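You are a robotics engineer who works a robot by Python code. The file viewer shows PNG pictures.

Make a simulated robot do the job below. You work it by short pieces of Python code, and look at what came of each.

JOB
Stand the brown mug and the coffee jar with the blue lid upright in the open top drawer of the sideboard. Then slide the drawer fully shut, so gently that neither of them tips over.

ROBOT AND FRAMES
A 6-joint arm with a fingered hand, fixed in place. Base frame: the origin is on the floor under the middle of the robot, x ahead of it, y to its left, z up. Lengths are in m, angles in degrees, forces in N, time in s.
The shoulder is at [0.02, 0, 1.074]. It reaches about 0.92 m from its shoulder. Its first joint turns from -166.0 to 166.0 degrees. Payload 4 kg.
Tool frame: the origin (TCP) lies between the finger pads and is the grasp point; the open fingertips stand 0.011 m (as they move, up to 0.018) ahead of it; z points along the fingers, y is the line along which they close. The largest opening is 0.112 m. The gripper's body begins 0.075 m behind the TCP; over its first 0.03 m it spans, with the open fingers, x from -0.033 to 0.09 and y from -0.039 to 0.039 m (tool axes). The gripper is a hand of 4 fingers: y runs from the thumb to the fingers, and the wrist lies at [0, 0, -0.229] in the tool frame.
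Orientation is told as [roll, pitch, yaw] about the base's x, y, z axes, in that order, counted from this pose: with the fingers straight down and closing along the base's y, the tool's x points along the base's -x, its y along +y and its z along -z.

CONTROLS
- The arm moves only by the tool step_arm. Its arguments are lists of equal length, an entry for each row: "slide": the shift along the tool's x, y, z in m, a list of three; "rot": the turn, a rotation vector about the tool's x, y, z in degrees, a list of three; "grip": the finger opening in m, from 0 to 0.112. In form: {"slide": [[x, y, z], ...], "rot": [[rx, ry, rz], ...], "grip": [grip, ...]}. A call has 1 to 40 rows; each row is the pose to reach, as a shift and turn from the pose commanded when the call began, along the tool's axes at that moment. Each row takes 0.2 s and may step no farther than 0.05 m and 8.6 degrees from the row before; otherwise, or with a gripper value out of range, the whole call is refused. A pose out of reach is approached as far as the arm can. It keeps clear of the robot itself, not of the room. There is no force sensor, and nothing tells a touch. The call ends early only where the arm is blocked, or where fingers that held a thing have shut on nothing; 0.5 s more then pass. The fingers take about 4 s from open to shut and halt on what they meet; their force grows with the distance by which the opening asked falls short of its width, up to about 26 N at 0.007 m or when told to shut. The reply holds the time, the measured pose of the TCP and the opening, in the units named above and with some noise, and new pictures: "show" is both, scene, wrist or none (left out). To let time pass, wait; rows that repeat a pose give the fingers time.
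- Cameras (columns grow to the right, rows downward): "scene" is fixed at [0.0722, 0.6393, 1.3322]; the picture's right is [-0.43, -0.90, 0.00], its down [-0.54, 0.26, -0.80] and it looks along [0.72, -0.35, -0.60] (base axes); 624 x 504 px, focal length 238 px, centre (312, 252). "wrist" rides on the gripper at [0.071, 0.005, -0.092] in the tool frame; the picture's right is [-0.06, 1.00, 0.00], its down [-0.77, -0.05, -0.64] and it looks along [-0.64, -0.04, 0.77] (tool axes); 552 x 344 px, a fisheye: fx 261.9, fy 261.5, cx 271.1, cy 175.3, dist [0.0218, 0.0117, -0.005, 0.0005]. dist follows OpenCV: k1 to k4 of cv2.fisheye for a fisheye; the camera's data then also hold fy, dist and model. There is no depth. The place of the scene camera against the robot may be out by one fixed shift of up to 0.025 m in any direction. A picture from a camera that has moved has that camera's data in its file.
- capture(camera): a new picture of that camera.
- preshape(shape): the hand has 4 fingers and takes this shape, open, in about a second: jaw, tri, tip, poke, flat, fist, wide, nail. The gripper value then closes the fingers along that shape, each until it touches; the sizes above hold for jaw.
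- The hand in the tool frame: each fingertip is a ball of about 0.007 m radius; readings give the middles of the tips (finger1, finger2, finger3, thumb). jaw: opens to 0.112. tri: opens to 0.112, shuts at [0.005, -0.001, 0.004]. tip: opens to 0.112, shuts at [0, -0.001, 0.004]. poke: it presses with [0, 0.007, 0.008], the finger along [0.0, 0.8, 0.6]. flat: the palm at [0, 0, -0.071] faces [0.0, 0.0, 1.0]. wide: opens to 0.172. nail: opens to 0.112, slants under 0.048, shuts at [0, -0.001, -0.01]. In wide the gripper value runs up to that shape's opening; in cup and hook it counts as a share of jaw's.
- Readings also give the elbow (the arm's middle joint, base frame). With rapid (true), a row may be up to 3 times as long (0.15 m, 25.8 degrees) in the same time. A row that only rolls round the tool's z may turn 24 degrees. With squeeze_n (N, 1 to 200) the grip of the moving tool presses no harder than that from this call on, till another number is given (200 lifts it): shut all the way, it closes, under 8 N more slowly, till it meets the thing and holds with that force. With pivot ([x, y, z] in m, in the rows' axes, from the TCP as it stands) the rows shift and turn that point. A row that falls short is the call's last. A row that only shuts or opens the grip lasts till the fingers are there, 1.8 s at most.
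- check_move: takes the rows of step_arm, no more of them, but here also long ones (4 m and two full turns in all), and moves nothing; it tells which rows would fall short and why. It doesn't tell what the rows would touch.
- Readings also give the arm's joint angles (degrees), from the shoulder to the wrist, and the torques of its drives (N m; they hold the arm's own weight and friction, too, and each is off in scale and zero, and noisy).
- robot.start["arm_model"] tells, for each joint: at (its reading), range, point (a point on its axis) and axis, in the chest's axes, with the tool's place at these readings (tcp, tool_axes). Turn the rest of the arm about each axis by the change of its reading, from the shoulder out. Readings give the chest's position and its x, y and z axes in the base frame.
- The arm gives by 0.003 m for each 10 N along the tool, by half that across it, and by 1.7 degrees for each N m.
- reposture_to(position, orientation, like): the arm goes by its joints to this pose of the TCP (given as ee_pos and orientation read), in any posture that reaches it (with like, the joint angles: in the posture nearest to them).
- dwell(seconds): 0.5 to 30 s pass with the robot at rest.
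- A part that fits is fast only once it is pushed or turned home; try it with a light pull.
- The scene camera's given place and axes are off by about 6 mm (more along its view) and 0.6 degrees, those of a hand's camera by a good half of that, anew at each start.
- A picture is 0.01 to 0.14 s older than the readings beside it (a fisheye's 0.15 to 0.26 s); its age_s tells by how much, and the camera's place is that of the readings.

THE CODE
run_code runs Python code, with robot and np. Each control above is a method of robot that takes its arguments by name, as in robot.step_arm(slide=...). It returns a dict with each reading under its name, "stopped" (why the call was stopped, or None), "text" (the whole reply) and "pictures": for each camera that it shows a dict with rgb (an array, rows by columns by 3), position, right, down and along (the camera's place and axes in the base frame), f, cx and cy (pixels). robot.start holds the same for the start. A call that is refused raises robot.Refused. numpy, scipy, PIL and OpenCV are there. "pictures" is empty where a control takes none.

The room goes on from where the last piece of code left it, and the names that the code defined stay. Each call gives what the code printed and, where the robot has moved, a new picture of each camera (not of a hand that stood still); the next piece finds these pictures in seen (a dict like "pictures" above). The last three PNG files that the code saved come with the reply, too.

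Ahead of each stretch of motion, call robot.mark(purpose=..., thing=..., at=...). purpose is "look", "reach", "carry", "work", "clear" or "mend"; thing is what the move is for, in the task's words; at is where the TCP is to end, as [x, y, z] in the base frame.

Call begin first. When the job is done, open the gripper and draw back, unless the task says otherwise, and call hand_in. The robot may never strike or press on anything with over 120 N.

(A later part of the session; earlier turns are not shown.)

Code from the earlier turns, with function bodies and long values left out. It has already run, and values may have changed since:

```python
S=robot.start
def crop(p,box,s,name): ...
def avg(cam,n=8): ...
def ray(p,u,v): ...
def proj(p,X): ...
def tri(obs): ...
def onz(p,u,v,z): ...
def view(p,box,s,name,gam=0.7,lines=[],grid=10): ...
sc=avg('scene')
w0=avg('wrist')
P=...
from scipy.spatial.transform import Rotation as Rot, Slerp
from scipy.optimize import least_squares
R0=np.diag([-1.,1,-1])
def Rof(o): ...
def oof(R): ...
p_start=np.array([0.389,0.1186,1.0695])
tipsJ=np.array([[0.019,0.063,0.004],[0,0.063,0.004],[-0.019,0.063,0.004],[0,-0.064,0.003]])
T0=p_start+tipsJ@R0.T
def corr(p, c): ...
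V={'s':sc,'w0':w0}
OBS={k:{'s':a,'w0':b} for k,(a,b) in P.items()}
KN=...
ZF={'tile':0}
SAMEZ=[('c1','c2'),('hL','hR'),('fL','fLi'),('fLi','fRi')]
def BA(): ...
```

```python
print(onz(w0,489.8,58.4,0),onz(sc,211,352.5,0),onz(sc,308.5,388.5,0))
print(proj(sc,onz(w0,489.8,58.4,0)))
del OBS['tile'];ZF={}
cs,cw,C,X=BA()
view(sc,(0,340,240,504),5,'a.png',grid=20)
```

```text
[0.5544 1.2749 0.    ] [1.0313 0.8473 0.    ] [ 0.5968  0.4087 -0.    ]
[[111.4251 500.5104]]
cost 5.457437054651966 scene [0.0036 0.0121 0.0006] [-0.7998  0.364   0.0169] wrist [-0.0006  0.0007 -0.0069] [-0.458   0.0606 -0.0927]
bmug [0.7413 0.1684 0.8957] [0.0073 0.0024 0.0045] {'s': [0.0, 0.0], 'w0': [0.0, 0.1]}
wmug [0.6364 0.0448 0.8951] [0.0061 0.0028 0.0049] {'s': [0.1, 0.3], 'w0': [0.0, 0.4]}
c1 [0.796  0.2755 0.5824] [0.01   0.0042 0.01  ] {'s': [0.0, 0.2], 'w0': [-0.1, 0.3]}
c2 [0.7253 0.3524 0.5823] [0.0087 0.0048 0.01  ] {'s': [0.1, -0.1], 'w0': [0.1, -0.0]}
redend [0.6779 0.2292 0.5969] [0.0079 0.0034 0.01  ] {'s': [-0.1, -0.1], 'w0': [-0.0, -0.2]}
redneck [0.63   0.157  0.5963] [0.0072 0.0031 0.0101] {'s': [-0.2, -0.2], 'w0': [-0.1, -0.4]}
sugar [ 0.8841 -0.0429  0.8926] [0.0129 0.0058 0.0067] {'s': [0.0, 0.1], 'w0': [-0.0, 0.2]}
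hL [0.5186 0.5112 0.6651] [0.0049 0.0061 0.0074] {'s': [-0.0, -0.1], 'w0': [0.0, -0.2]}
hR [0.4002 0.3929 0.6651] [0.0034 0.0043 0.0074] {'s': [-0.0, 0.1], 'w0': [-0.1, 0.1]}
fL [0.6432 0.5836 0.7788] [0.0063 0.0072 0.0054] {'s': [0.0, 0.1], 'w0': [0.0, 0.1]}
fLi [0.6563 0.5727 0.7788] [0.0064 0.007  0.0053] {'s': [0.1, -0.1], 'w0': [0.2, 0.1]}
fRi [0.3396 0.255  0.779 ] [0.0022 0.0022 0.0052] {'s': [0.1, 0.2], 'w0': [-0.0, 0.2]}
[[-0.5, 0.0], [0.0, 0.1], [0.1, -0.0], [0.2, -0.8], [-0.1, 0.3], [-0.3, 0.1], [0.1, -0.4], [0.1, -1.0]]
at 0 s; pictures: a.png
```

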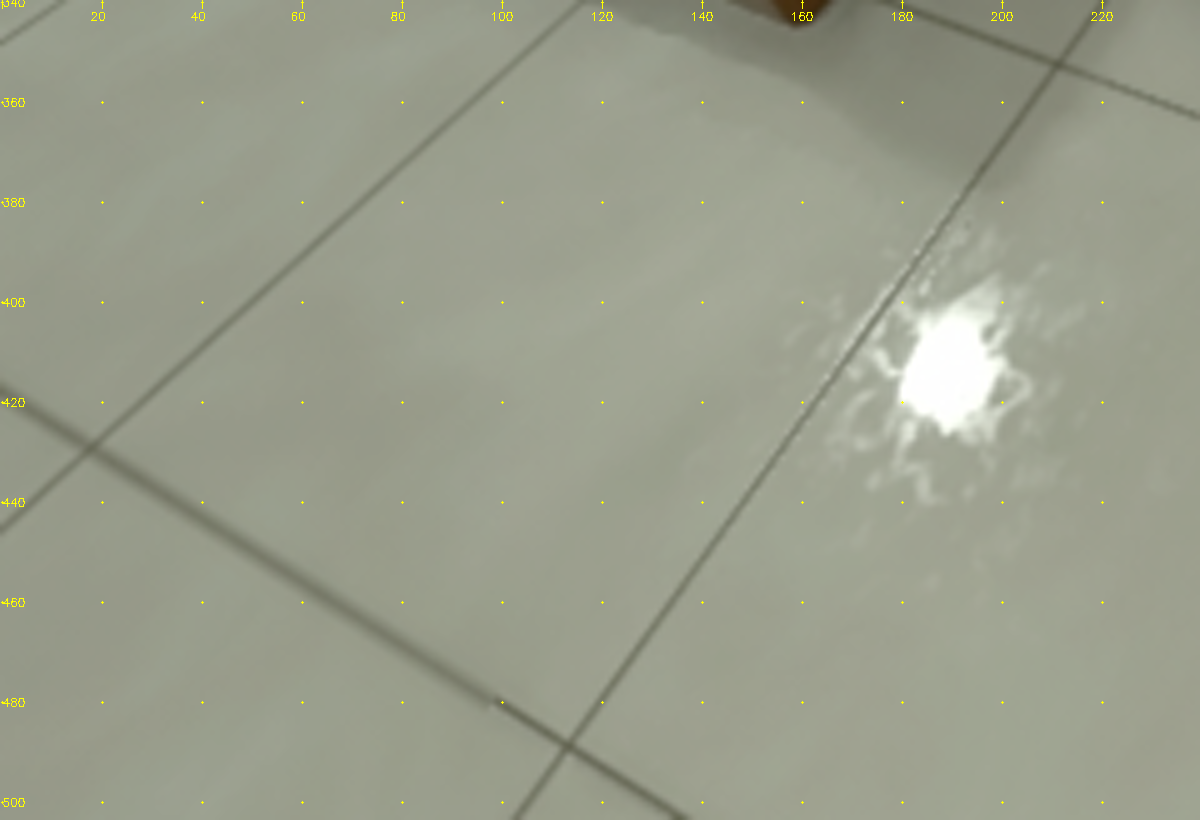

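```python
OBS['tile']={'s':(113.1,488.7),'w0':(489.8,58.4)};ZF={'tile':0}
cs,cw,C,X=BA()
s=C['s'];w=C['w0']
print('tiles',onz(s,113.1,488.7,0),onz(s,211,352.5,0),onz(s,308.5,388.5,0),onz(s,18,429.2,0))
e=X['fLi']-X['fRi'];print(np.degrees(np.arctan2(e[1],e[0])),np.linalg.norm(e))
# counter front edge: plane from scene line, intersect with wrist rays
def plane(p,a,b):
    o,d1=ray(p,*a);_,d2=ray(p,*b);n=np.cross(d1,d2);return o,n/np.linalg.norm(n)
def onpl(p,uv,pl):
    o,d=ray(p,*uv);return o+d*((pl[0]-o)@pl[1])/(d@pl[1])
pl=plane(s,(295,233),(378,248.7))
print('edge',onpl(w,(213,110),pl),onpl(w,(376,229),pl),onpl(w,(290,163),pl))
```

```text
cost 5.762307077077612 scene [ 0.003   0.012  -0.0041] [-0.8526  0.2059  0.0751] wrist [-0.0005  0.0006 -0.0069] [-0.5173  0.0045 -0.1086]
bmug [0.7452 0.1685 0.8937] [0.0048 0.0024 0.0037] {'s': [0.0, 0.0], 'w0': [0.0, 0.1]}
wmug [0.6395 0.0438 0.893 ] [0.0043 0.0025 0.0039] {'s': [0.1, 0.3], 'w0': [0.0, 0.3]}
c1 [0.802  0.2766 0.5761] [0.006  0.0039 0.0058] {'s': [0.0, 0.3], 'w0': [-0.1, 0.3]}
c2 [0.7304 0.3543 0.5761] [0.0053 0.0041 0.0058] {'s': [0.1, -0.1], 'w0': [0.1, -0.0]}
redend [0.6824 0.2298 0.5909] [0.0052 0.0034 0.0063] {'s': [-0.1, -0.1], 'w0': [-0.0, -0.2]}
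redneck [0.634  0.1568 0.5903] [0.005  0.0031 0.0065] {'s': [-0.2, -0.2], 'w0': [-0.1, -0.4]}
sugar [ 0.8907 -0.0452  0.8899] [0.0088 0.0048 0.0056] {'s': [0.0, 0.0], 'w0': [-0.0, 0.0]}
hL [0.521  0.5143 0.6604] [0.0039 0.0046 0.0043] {'s': [-0.0, -0.1], 'w0': [0.1, -0.2]}
hR [0.4014 0.3948 0.6605] [0.0032 0.0035 0.0043] {'s': [-0.0, 0.1], 'w0': [-0.1, 0.0]}
fL [0.6467 0.5874 0.7756] [0.0043 0.0051 0.0033] {'s': [0.1, 0.1], 'w0': [0.1, 0.3]}
fLi [0.6599 0.5764 0.7756] [0.0044 0.0051 0.0033] {'s': [0.1, -0.0], 'w0': [0.3, 0.2]}
fRi [0.34   0.2556 0.7758] [0.0022 0.0021 0.0033] {'s': [-0.0, 0.2], 'w0': [-0.1, 0.1]}
tile [0.5599 1.2769 0.    ] [0.0089 0.0106 0.001 ] {'s': [-0.0, -0.0], 'w0': [-0.2, -0.1]}
[[-0.5, -0.0], [0.1, 0.1], [0.2, -0.0], [0.1, -0.8], [-0.1, 0.3], [-0.2, 0.0], [0.1, -0.4], [0.1, -1.0]]
tiles [0.5598 1.2767 0.    ] [0.9893 0.8499 0.    ] [0.5608 0.4185 0.    ] [0.9848 1.7037 0.    ]
45.082180525765445 0.4530331950922295
edge [0.4867 0.0205 0.8   ] [0.823  0.3495 0.7926] [0.5987 0.1378 0.8014]
at 0 s; pictures: none, as the robot has not moved
```

```python
A=np.array([1,1,0])/2**.5;B=np.array([1,-1,0])/2**.5;Z=np.array([0,0,1.])
def W(a,b,z): return a*A+b*B+z*Z
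def ab(p): return np.array([p@A,p@B,p[2]])
def circ(c,r,z): t=np.linspace(0,2*np.pi,40);return np.c_[c[0]+r*np.cos(t),c[1]+r*np.sin(t),np.full(40,z)]
def seg(p,q): return np.linspace(p,q,20)
def vaxis(obs):
    M=[];r=[]
    for o in obs:
        p,d=ray(*o);n=np.array([-d[1],d[0]]);n/=np.linalg.norm(n);M.append(n);r.append(n@p[:2])
    return np.linalg.lstsq(np.array(M),np.array(r),rcond=None)[0]
def zat(p,uv,xy):
    o,d=ray(p,*uv);t=((xy-o[:2])@d[:2])/(d[:2]@d[:2]);return o[2]+t*d[2]
jar=vaxis([(s,344.2,179),(w,276.8,280)]);jz=zat(s,(344.2,179),jar);print('jar',jar,jz,ab(np.r_[jar,jz]))
gl=vaxis([(s,317.3,203.5),(w,337,272)]);print('glass',gl,zat(s,(317.3,203.5),gl),ab(np.r_[gl,0]))
bot=onz(s,332.7,201,.8);print('bottle',bot,ab(bot),zat(s,(335.2,157),bot[:2]))
for k in X: print(k,ab(X[k]))
mug=X['bmug']
L=[circ(mug,.0375,mug[2]),circ(mug,.0365,.8),circ(jar,.029,jz),circ(jar,.029,jz-.022),circ(jar,.035,.8),circ(jar,.035,.9),circ(X['wmug'],.04,.893),circ(X['wmug'],.04,.8)]
view(s,(295,150,415,250),10,'a.png',lines=L)
view(w,(180,150,380,310),6,'c.png',lines=L)
```

```text
jar [0.873  0.1004] 0.9588727417231612 [0.6883 0.5463 0.9589]
glass [0.8467 0.2374] 0.8889072533421805 [0.7666 0.4309 0.    ]
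bottle [0.9982 0.0738 0.8   ] [0.758  0.6537 0.8   ] 1.01113302103054
bmug [0.6461 0.4078 0.8937]
wmug [0.4832 0.4212 0.893 ]
c1 [0.7627 0.3715 0.5761]
c2 [0.767  0.266  0.5761]
redend [0.645  0.32   0.5909]
redneck [0.5591 0.3374 0.5903]
sugar [0.5979 0.6617 0.8899]
hL [0.7321 0.0047 0.6604]
hR [0.563  0.0047 0.6605]
fL [0.8727 0.0419 0.7756]
fLi [0.8742 0.059  0.7756]
fRi [0.4212 0.0597 0.7758]
tile [ 1.2988 -0.507   0.    ]
at 0 s; pictures: a.png, c.png
```

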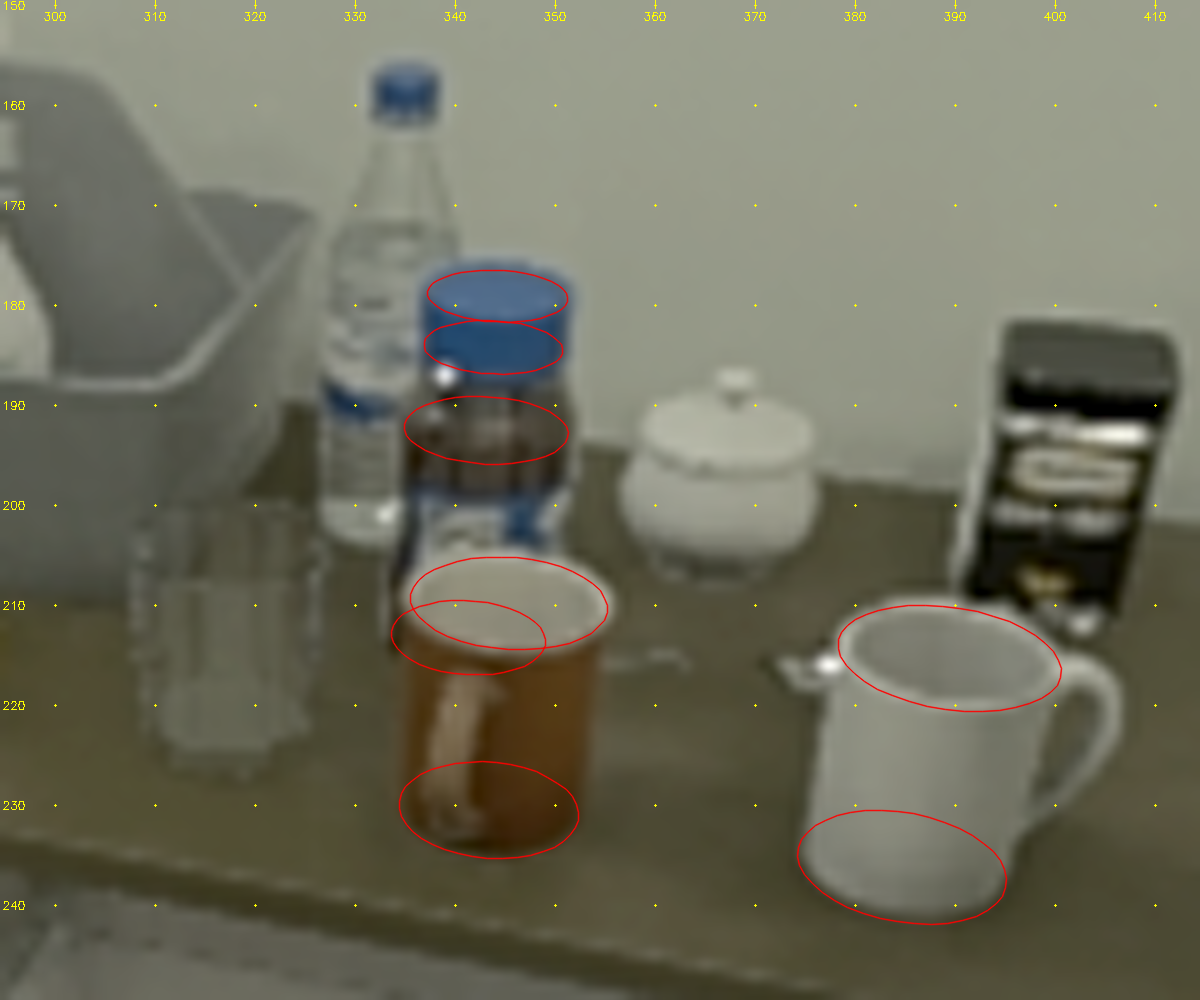

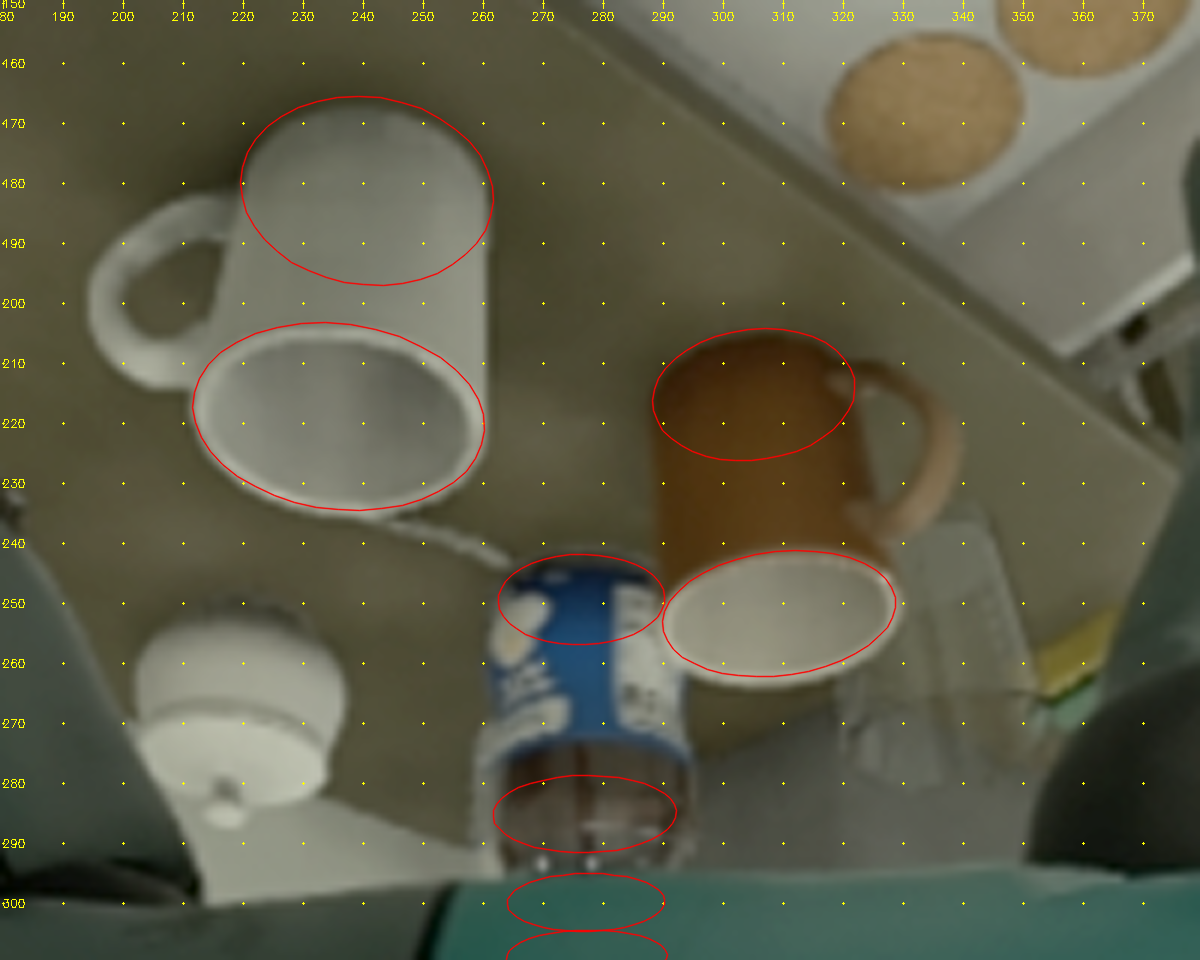

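```python
def lineb(obs,ax=(0,2)):
    M=[];r=[]
    for o in obs:
        p,d=ray(*o);p=ab(p)[list(ax)];d=ab(d)[list(ax)];n=np.array([-d[1],d[0]]);n/=np.linalg.norm(n);M.append(n);r.append(n@p)
    return np.linalg.lstsq(np.array(M),np.array(r),rcond=None)[0]
print('L rail',lineb([(s,269,283),(w,447,154)]),'L wall',lineb([(s,273,284),(w,370,198.5)]))
print('R rail',lineb([(s,378.5,310),(w,340,45)]),'R wall',lineb([(s,375.3,309),(w,330,47)]))
print('L floor edge',ab(onz(w,360,171.5,.571)),ab(onz(s,293,279,.571)),'back',ab(onz(s,340,269,.571)),'front floor',ab(onz(w,400,80,.571)),ab(onz(w,362,34,.571)))
h=tri([(s,339.5,225),(w,337.5,224)]);print(h,np.degrees(np.arctan2(*(h[0]-mug)[1::-1])),np.linalg.norm((h[0]-mug)[:2]))
AM=S['arm_model']
def fk(q):
    T=np.eye(4);pts=[]
    for i in range(7):
        pts.append((T@np.r_[AM['point'][i],1])[:3]+[0,0,1.074])
        if i==2: continue
        ax=np.array(AM['axis'][i]);p=np.array(AM['point'][i]);R=Rot.from_rotvec(ax/np.linalg.norm(ax)*np.radians(q[i]-AM['at'][i])).as_matrix()
        M=np.eye(4);M[:3,:3]=R;M[:3,3]=p-R@p;T=T@M
    return (T@np.r_[AM['tcp'],1])[:3]+[0,0,1.074],T[:3,:3]@R0,pts
def ik(p,R,q0):
    def f(x):
        q=np.insert(x,2,0);a,b,_=fk(q);return np.r_[(a-p)*5,Rot.from_matrix(b@R.T).as_rotvec()]
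    r=least_squares(f,np.delete(q0,2));return np.insert(r.x,2,0),r.cost
def Rt(az,t): # approach azimuth, tilt from vertical, camera on top
    return Rot.from_euler('z',az,degrees=True).as_matrix()@Rot.from_euler('y',-t,degrees=True).as_matrix()@np.diag([1.,-1,-1])
q0=np.array([-15,50,0,60,0,40,90.])
for n,p,R in [('mug',[*mug[:2],.868],Rt(-5,27)),('mugup',[*mug[:2],.96],Rt(-5,27)),('mugput',W(.54,.2,.64),Rt(40,27)),('jar',[*jar,.895],Rt(5,58)),('jarup',[jar[0]-.01,jar[1],.94],Rt(5,58)),('jarput',W(.68,.18,.666),Rt(45,58)),('push0',W(.647,0,.66),Rt(-45,50)),('push1',W(.647,.29,.66),Rt(-45,50))]:
    q,c=ik(np.array(p),R,q0);print(n,q.round(1),round(c,6),fk(q)[2][5],np.linalg.norm(fk(q)[2][5]-[.02,0,1.074]))
```

```text
L rail [0.84   0.7161] L wall [0.8413 0.6844]
R rail [0.4566 0.7185] R wall [0.464  0.6637]
L floor edge [0.839  0.3253 0.571 ] [0.8314 0.2929 0.571 ] back [0.6479 0.4285 0.571 ] front floor [0.6792 0.0675 0.571 ] [0.5216 0.0687 0.571 ]
(array([0.6959, 0.2218, 0.8666]), [0.0002, 0.0002]) 132.75325423068446 0.07257031829423599
mug [-17.4  66.3   0.   54.9  11.9  32.9 103.6] 0.0 [0.6417 0.1775 1.0719] 0.6465822030843641
mugup [-17.6  59.6   0.   51.7  13.7  42.6 101. ] 0.0 [0.6417 0.1775 1.1639] 0.6527933920768968
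mugput [-20.8  75.1   0.   98.1  -9.1 -18.6  69.8] 0.0 [0.4437 0.1736 0.8439] 0.5124726649284835
jar [-7.5 75.5  0.  44.6  2.1  1.9 91.2] 0.0 [0.6797 0.0835 1.0162] 0.6674592625340602
jarup [-7.6 68.7  0.  51.4  2.2  1.9 91.3] 0.0 [0.6697 0.0835 1.0612] 0.6551603640131629
jarput [-21.8  86.1   0.   79.5 -25.3 -38.6  60.8] 0.0 [0.4709 0.2164 0.7872] 0.5765026275878963
push0 [-67.6 102.3   0.   24.8  65.1  40.2 148.9] 0.02183 [0.3133 0.5264 0.8293] 0.6503978288897305
push1 [-41.2 105.1   0.   19.3  56.5  28.1 133.4] 0.00643 [0.5188 0.3508 0.8166] 0.661862953661554
at 0 s; pictures: none, as the robot has not moved
```

```python
print('kettle spout',tri([(s,474,182),(w,52,241)]))
cmd={'p':p_start.copy(),'R':R0.copy(),'g':.112,'q':np.array(AM['at'],float)}
def rows(poses,grips=None):
    sl=[(cmd['R'].T@(p-cmd['p'])).tolist() for p,R in poses]
    ro=[Rot.from_matrix(cmd['R'].T@R).as_rotvec(degrees=True).tolist() for p,R in poses]
    g=[cmd['g']]*len(poses) if grips is None else ([float(grips)]*len(poses) if np.isscalar(grips) else [float(x) for x in grips])
    return dict(slide=sl,rot=ro,grip=g)
def steps(poses):
    pp=[(cmd['p'],cmd['R'])]+list(poses)
    return max(np.linalg.norm(a[0]-b[0]) for a,b in zip(pp,pp[1:])),max(np.degrees(Rot.from_matrix(a[1].T@b[1]).magnitude()) for a,b in zip(pp,pp[1:]))
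def go(poses,grips=None,**kw):
    r_=rows(poses,grips);r=robot.step_arm(**r_,**kw)
    cmd['p'],cmd['R']=np.array(poses[-1][0]),poses[-1][1];cmd['g']=r_['grip'][-1];cmd['q']=np.array(r['joint angles'])
    print(r['text']);print('cmd',cmd['p'],oof(cmd['R']),'stopped',r['stopped']);return r
def ease(n,k=.25):
    t=(np.arange(n)+.5)/n;v=np.minimum(1,np.minimum(t,1-t)/k);return np.cumsum(v)/v.sum()
def bez(pts,t):
    pts=np.array(pts,float)
    while len(pts)>1: pts=pts[:-1]*(1-t)+pts[1:]*t
    return pts[0]
def path(ctrl,R1,n,k=.25,p0=None,Rs=None):
    p0=cmd['p'] if p0 is None else p0;Rs=cmd['R'] if Rs is None else Rs
    sl=Slerp([0,1],Rot.from_matrix([Rs,R1]))
    return [(bez([p0]+list(ctrl),t),sl(min(t,1)).as_matrix()) for t in ease(n,k)]
def jtrack(poses):
    q=cmd['q'].copy()
    for p,R in poses:
        q,c=ik(p,R,q);print(ab(p).round(3),q.round(0),'' if c<1e-8 else c)
Rm=Rt(-5,27);gm=np.r_[mug[:2],.866];pre=gm-.085*Rm[:,2]
ps=[(bez([p_start,[.6,.16,1.07],pre],t),Rot.from_euler('z',-5,degrees=True).as_matrix()@Rot.from_euler('y',-27*t,degrees=True).as_matrix()@Rot.from_euler('z',5-185*t,degrees=True).as_matrix()@R0) for t in ease(26,.14)]
print(steps(ps),np.abs(ps[-1][1]-Rm).max(),pre);jtrack(ps[::3])
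print(robot.check_move(**rows(ps))['text'])
```

```text
kettle spout (array([ 0.4964, -0.1344,  1.0428]), [0.0032, 0.0032])
(np.float64(0.018090676199813836), np.float64(8.347910917906434)) 5.551115123125783e-16 [0.7068 0.1719 0.9417]
[0.361 0.193 1.07 ] [-18.  13.   0. 113.   0.  54. -71.] 
[0.393 0.214 1.068] [-18.  17.   0. 107.   2.  53. -55.] 
[0.437 0.244 1.063] [-18.  22.   0. 100.   4.  52. -32.] 
[0.477 0.272 1.053] [-18.  28.   0.  93.   6.  50.  -9.] 
[0.514 0.298 1.038] [-19.  33.   0.  86.   8.  47.  15.] 
[0.547 0.322 1.018] [-19.  39.   0.  81.  10.  44.  38.] 
[0.577 0.344 0.994] [-19.  44.   0.  76.  11.  40.  62.] 
[0.604 0.365 0.966] [-19.  50.   0.  71.  12.  36.  87.] 
[0.62  0.377 0.943] [-19.  54.   0.  68.  13.  33. 104.] 
would fall short: row 24, 25, 26 (row 24: the arm is stretched; short by 0.007 m and 217.0 degrees; another posture of the arm reaches the last pose)
fingertips at the last pose, as now bent (base frame): [[0.721, 0.108, 0.946], [0.704, 0.11, 0.938], [0.687, 0.111, 0.929], [0.714, 0.236, 0.939]]
at 0 s; pictures: scene, wrist
```

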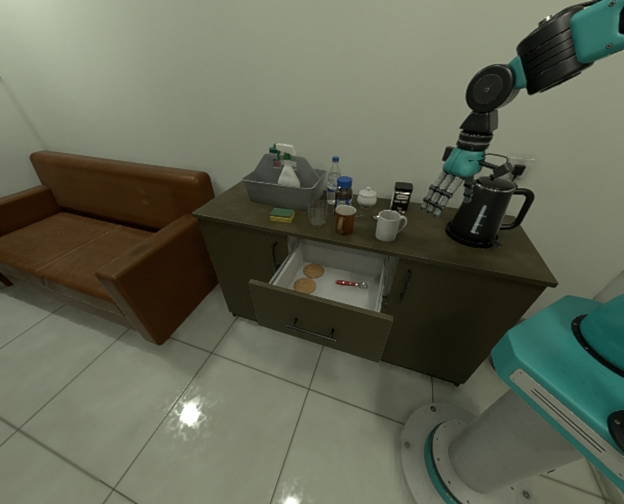

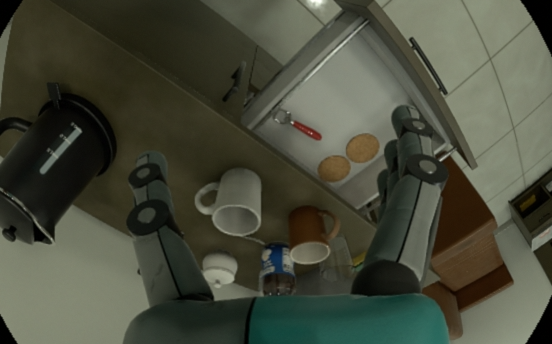

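```python
_rows=rows
def rows(poses,grips=None):
    d=_rows(poses,grips);prev=np.zeros(3);out=[]
    for r in d['rot']:
        r=np.array(r);n=np.linalg.norm(r)
        if n>90:
            alt=r*(1-360/n)
            if np.linalg.norm(alt-prev)<np.linalg.norm(r-prev): r=alt
        out.append(r.tolist());prev=r
    d['rot']=out;return d
t=robot.check_move(**rows(ps))['text'];print(t)
if 'would fall short: row' not in t:
    robot.mark(purpose='reach',thing='brown mug',at=gm.tolist())
    r=go(ps)
    w1=avg('wrist');s1=avg('scene')
    L=[circ(mug,.038,mug[2]),circ(mug,.0365,.8),circ(jar,.03,jz),circ(jar,.035,.8),circ(X['wmug'],.04,.893)]
    view(corr(w1,cw),(0,0,552,344),3,'a.png',lines=L,grid=20)
    view(corr(s1,cs),(295,120,425,250),8,'b.png',lines=[[t] for t in cmd['p']+tipsJ@cmd['R'].T])
```

```text
every row is in reach
fingertips at the last pose, as now bent (base frame): [[0.721, 0.108, 0.946], [0.704, 0.11, 0.938], [0.687, 0.111, 0.929], [0.714, 0.236, 0.939]]
time: 5.5
ee_pos: [0.7052, 0.1724, 0.9415]
orientation: [0.0, 26.6, 174.9]
finger_gap: 0.1121
shape: jaw
fingertips: [[0.0196, 0.062, 0.0056], [-0.0004, 0.0626, 0.0049], [-0.0197, 0.0625, 0.0052], [0.0, -0.0632, 0.0034]]
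joint angles: [-19.0, 54.0, 0.0, 67.7, 12.7, 32.9, 104.8]
joint torques: [0.78, -19.5, 0.34, -7.55, 0.4, -0.6, -0.05]
elbow: [0.3369, 0.1078, 1.2716]
joints allow a turn about the tool's z of: [60.0, -270.0]
chest position: [-0.0003, 0.0009, 1.0751]
chest axes: [[1.0, 0.0, 0.0], [0.0, 1.0, -0.0001], [0.0, 0.0001, 1.0]]
cmd [0.7068 0.1719 0.9417] [  0.  27. 175.] stopped None
at 6 s; pictures: scene, wrist, a.png, b.png
```

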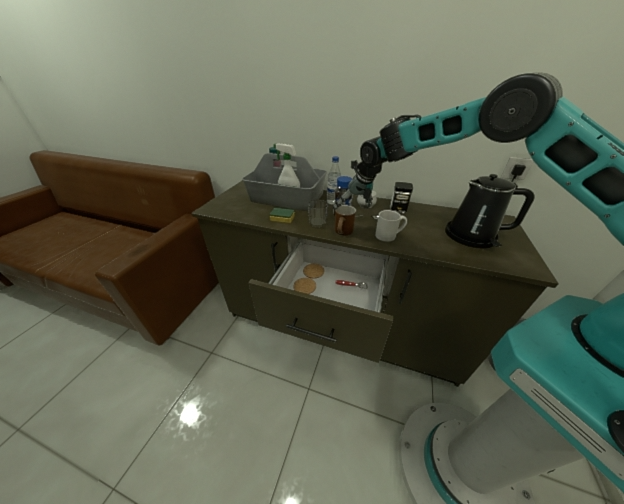

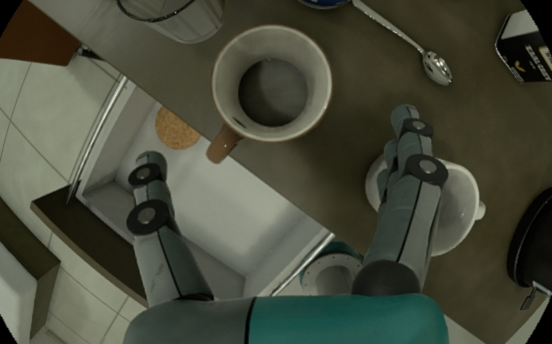

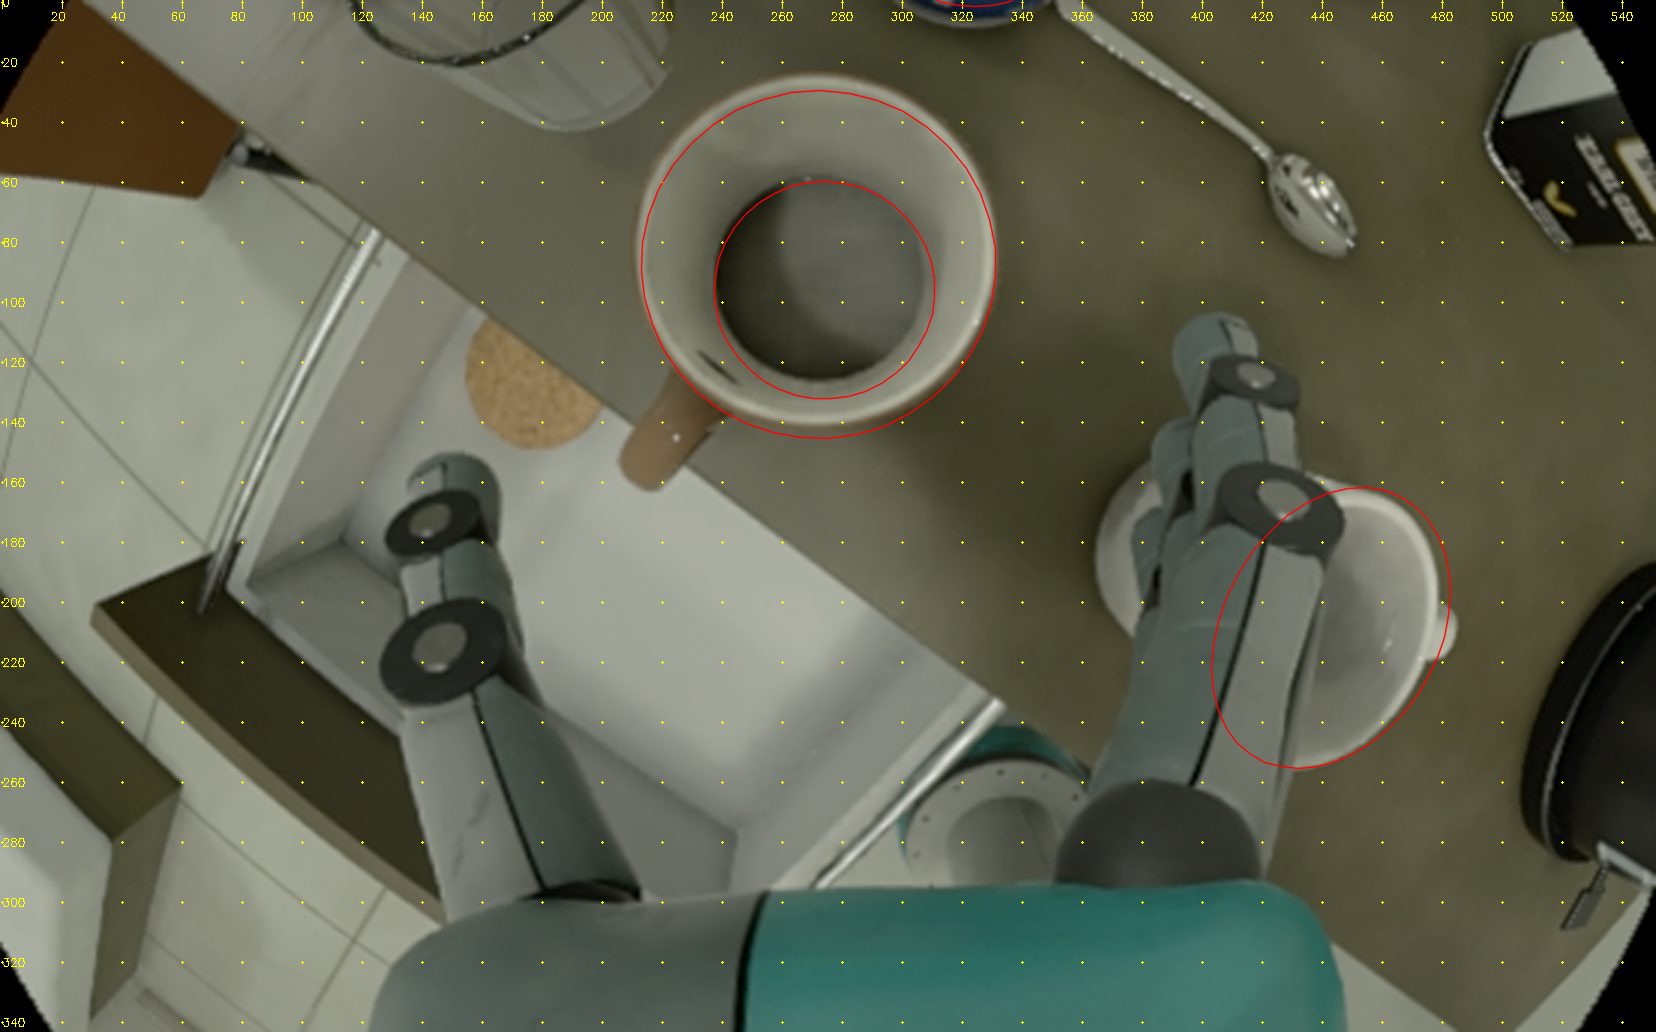

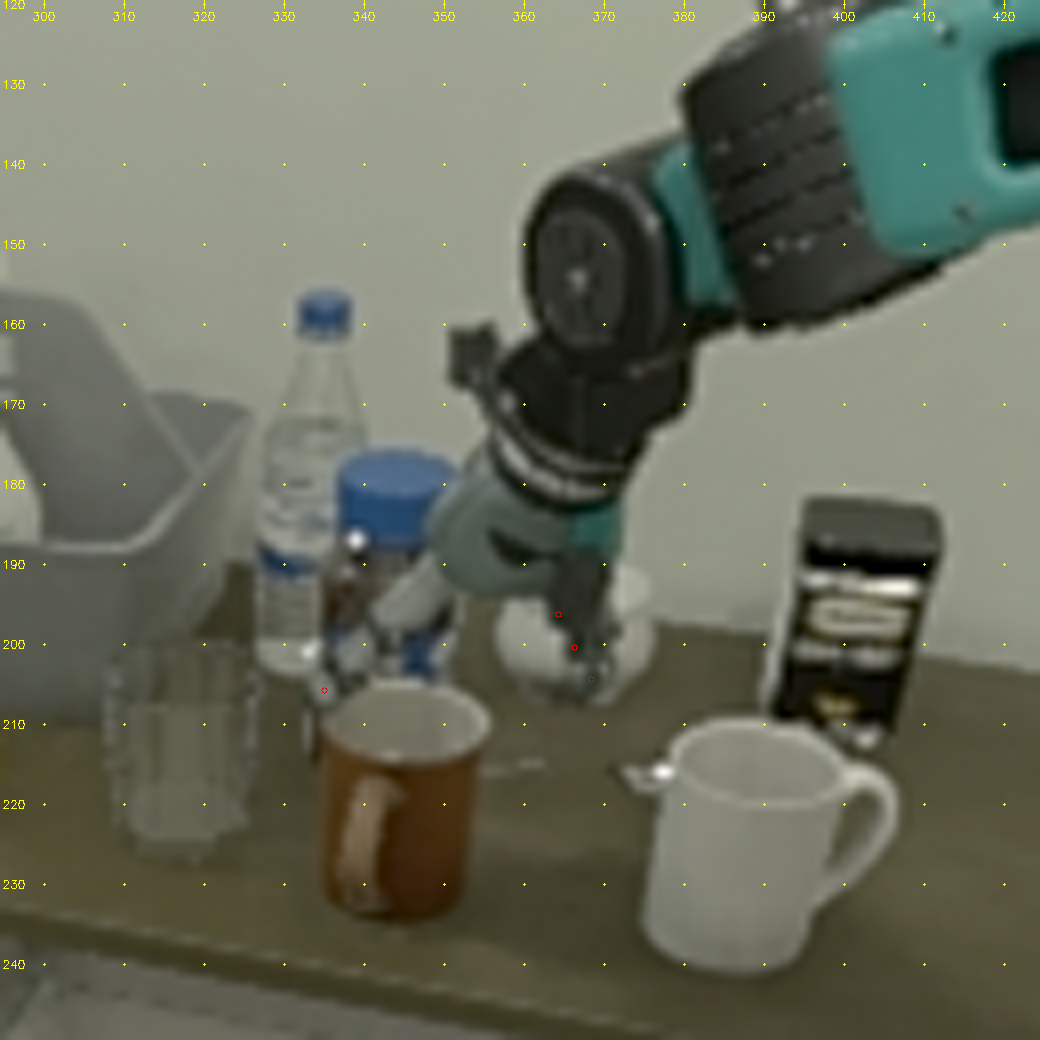

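```python
V['w1']=w1
OBS['bmug']['w1']=(271.3,82.2);OBS['fL']['w1']=(29.5,207);OBS['fLi']['w1']=(32,200.3)
cs,cw,C,X=BA();s=C['s'];w=C['w0'];mug=X['bmug']
print('glass rim',onz(C['w1'],150,20,.889),'mug dia',np.linalg.norm(onz(C['w1'],211,83,mug[2])-onz(C['w1'],331.5,83,mug[2])))
print('floor corners',ab(onz(C['w1'],114,179,.571)),ab(onz(C['w1'],245,277,.571)))
print('R rail',lineb([(C['w1'],300,266),(w,340,45)]),'L rail',lineb([(C['w1'],100,122),(s,269,283)]),'edge',lineb([(C['w1'],260,181),(s,378,248.7)],ax=(1,2)))
gm=np.r_[mug[:2],mug[2]-.028];print(gm)
assert np.linalg.norm(gm-[.747,.169,.866])<.006
robot.mark(purpose='reach',thing='brown mug',at=gm.tolist())
ps=path([gm],Rm,7,.35)
r=go(ps+[ps[-1]]*2,[.112]*5+[.108,.1,.06,.06],squeeze_n=18)
```

```text
cost 12.444465545996593 scene [-0.0002  0.0165 -0.0118] [-0.3271  0.0381  0.4137] wrist [-0.0009 -0.0007 -0.0065] [-1.1627  0.1792 -0.0326]
bmug [0.7468 0.1686 0.8979] [0.001  0.0008 0.003 ] {'s': [0.8, 0.1], 'w0': [-0.2, 0.0], 'w1': [-0.3, -0.1]}
wmug [0.6431 0.0441 0.8945] [0.004  0.0021 0.0038] {'s': [0.1, 0.3], 'w0': [0.0, 0.4]}
c1 [0.8127 0.2794 0.5752] [0.0044 0.0026 0.0058] {'s': [-0.0, 0.3], 'w0': [-0.2, 0.3]}
c2 [0.7399 0.3579 0.5752] [0.004  0.0028 0.0057] {'s': [0.1, -0.1], 'w0': [0.2, -0.0]}
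redend [0.6913 0.232  0.5892] [0.0041 0.0022 0.0062] {'s': [-0.1, -0.1], 'w0': [-0.1, -0.2]}
redneck [0.6423 0.1583 0.588 ] [0.004  0.0021 0.0064] {'s': [-0.2, -0.3], 'w0': [-0.1, -0.5]}
sugar [ 0.8955 -0.045   0.8944] [0.0083 0.0043 0.0052] {'s': [0.0, 0.2], 'w0': [-0.0, 0.2]}
hL [0.5287 0.52   0.656 ] [0.0027 0.0035 0.0039] {'s': [-0.1, -0.0], 'w0': [-0.1, -0.1]}
hR [0.4069 0.3988 0.6559] [0.0024 0.0028 0.0039] {'s': [-0.0, -0.1], 'w0': [0.0, -0.1]}
fL [0.658  0.5952 0.7732] [0.0024 0.0038 0.003 ] {'s': [-0.5, 0.0], 'w0': [-0.4, 1.1], 'w1': [1.0, 0.5]}
fLi [0.6696 0.5831 0.7731] [0.0022 0.0036 0.003 ] {'s': [-0.1, 0.2], 'w0': [-0.3, 0.4], 'w1': [0.1, 0.1]}
fRi [0.3433 0.2574 0.7729] [0.0018 0.0018 0.0029] {'s': [0.0, -0.2], 'w0': [0.2, -0.2]}
tile [ 0.5718  1.2889 -0.    ] [0.0077 0.0072 0.001 ] {'s': [0.0, -0.0], 'w0': [0.4, -0.1]}
[[-0.3, -0.0], [0.3, 0.2], [0.4, 0.2], [-0.2, -0.7], [0.6, -0.0], [-0.6, -0.2], [0.6, -0.9], [0.4, -1.6]]
glass rim [0.8102 0.246  0.889 ] mug dia 0.07511821812458777
floor corners [0.8421 0.0725 0.571 ] [0.4723 0.0616 0.571 ]
R rail [0.4624 0.7125] L rail [0.8817 0.6601] edge [0.3285 0.8014]
[0.7468 0.1686 0.8699]
time: 8.9
ee_pos: [0.7451, 0.1693, 0.8719]
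orientation: [0.2, 26.8, 175.2]
finger_gap: 0.0679
shape: jaw
fingertips: [[0.0194, 0.0387, 0.0041], [-0.0003, 0.0425, 0.0038], [-0.0194, 0.038, 0.0052], [0.0002, -0.0441, 0.0032]]
joint angles: [-17.5, 66.3, 0.0, 54.4, 12.2, 33.8, 103.3]
joint torques: [-0.18, -20.77, 0.43, -7.32, 0.21, -0.62, -0.05]
elbow: [0.3755, 0.1142, 1.1951]
joints allow a turn about the tool's z of: [60.0, -270.0]
chest position: [-0.0003, 0.0008, 1.0751]
chest axes: [[1.0, 0.0, 0.0], [0.0, 1.0, 0.0], [0.0, 0.0, 1.0]]
cmd [0.7468 0.1686 0.8699] [  0.  27. 175.] stopped None
at 9 s; pictures: scene, wrist
```

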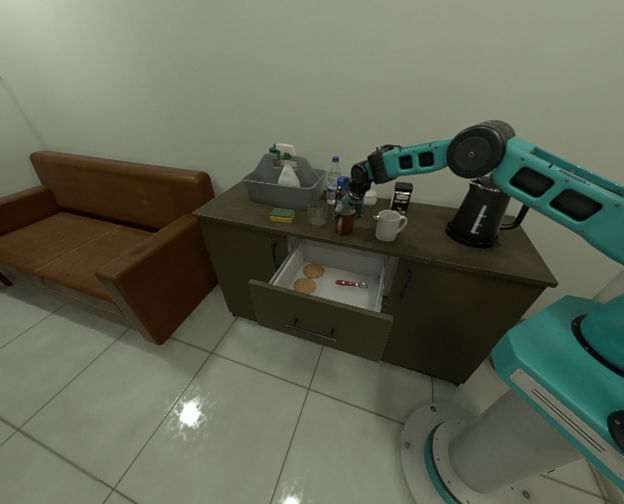

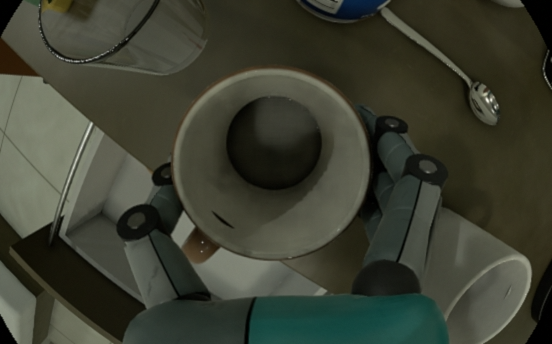

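```python
w2=avg('wrist');s2=avg('scene');tq_free=r['joint torques']
def spline(way,n,rad=.04,k=.2):
    way=[np.array(p,float) for p in way];pts=[way[0]]
    for a,b,c in zip(way,way[1:],way[2:]):
        r1=min(rad,np.linalg.norm(a-b)*(.6 if a is way[0] else .5));r2=min(rad,np.linalg.norm(c-b)*.5)
        u=b+(a-b)/np.linalg.norm(a-b)*r1;v=b+(c-b)/np.linalg.norm(c-b)*r2
        pts+=[bez([u,b,v],t) for t in np.linspace(0,1,15)]
    pts=np.array(pts+[way[-1]]);d=np.r_[0,np.cumsum(np.linalg.norm(np.diff(pts,axis=0),axis=1))]
    ts=ease(n,k);return [np.array([np.interp(t*d[-1],d,pts[:,i]) for i in range(3)]) for t in ts],ts
def ss(t,a,b): x=np.clip((t-a)/(b-a),0,1);return x*x*(3-2*x)
mput=W(.578,.21,gm[2]-.230)
pp,ts=spline([gm,gm+[0,0,.04],W(.578,.21,gm[2]+.04),mput+[0,0,.022]],26,.06)
ps=[(p,Rt(-5+45*ss(t,.06,.6),27)) for p,t in zip(pp,ts)]
print(steps(ps));jtrack(ps[::2])
t=robot.check_move(**rows(ps))['text'];print(t)
if 'every row is in reach' in t:
    robot.mark(purpose='carry',thing='brown mug',at=mput.tolist())
    r=go(ps,.05)
    w3=avg('wrist');s3=avg('scene')
    view(corr(w3,cw),(0,0,552,344),3,'a.png',lines=[circ(X['c2'],.047,X['c2'][2]),circ(X['c1'],.047,X['c2'][2]),[X['redend']],[X['redneck']],seg(W(.472,.066,.571),W(.842,.066,.571)),seg(W(.472,.066,.571),W(.472,.42,.571))],grid=20)
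    view(corr(s3,cs),(240,200,420,370),6,'b.png')
    view(corr(w2,cw),(0,0,552,344),3,'c.png',grid=20)
```

```text
(np.float64(0.022230360597491856), np.float64(5.9912678391245215))
[0.647 0.409 0.872] [-17.  66.   0.  54.  12.  34. 103.] 
[0.647 0.409 0.889] [-17.  65.   0.  54.  12.  35. 103.] 
[0.638 0.383 0.907] [-19.  59.   0.  63.  12.  32. 104.] 
[0.624 0.342 0.91 ] [-20.  54.   0.  76.   8.  25. 101.] 
[0.609 0.3   0.91 ] [-21.  49.   0.  86.   3.  18.  94.] 
[0.595 0.258 0.909] [-21.  45.   0.  94.  -3.  13.  86.] 
[0.582 0.221 0.891] [-22.  45.   0. 100.  -6.   8.  78.] 
[0.578 0.21  0.849] [-22.  49.   0. 102.  -8.   3.  74.] 
[0.578 0.21  0.804] [-22.  55.   0. 101.  -8.  -2.  73.] 
[0.578 0.21  0.76 ] [-22.  61.   0.  99.  -8.  -5.  73.] 
[0.578 0.21  0.715] [-22.  66.   0.  96.  -8.  -8.  72.] 
[0.578 0.21  0.681] [-22.  71.   0.  93.  -8. -10.  72.] 
[0.578 0.21  0.664] [-22.  73.   0.  92.  -8. -11.  72.] 
every row is in reach
fingertips at the last pose, as now bent (base frame): [[0.597, 0.242, 0.667], [0.586, 0.229, 0.659], [0.57, 0.222, 0.649], [0.529, 0.296, 0.66]]
time: 14.4
ee_pos: [0.5571, 0.2592, 0.6628]
orientation: [0.1, 26.9, -139.7]
finger_gap: 0.0671
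shape: jaw
fingertips: [[0.0185, 0.0374, 0.0037], [-0.0003, 0.0425, 0.0038], [-0.0194, 0.038, 0.0052], [0.0002, -0.0441, 0.0032]]
joint angles: [-21.7, 73.7, 0.0, 91.5, -8.3, -10.9, 71.9]
joint torques: [0.89, -20.69, 0.23, -4.01, -0.44, -1.14, -0.08]
elbow: [0.3758, 0.141, 1.1496]
joints allow a turn about the tool's z of: [100.0, -240.0]
chest position: [-0.0002, 0.0008, 1.0751]
chest axes: [[1.0, 0.0, -0.0001], [0.0, 1.0, 0.0], [0.0001, 0.0, 1.0]]
cmd [0.5572 0.2602 0.6619] [   0.   27. -140.] stopped None
at 14 s; pictures: scene, wrist, a.png, b.png, c.png
```

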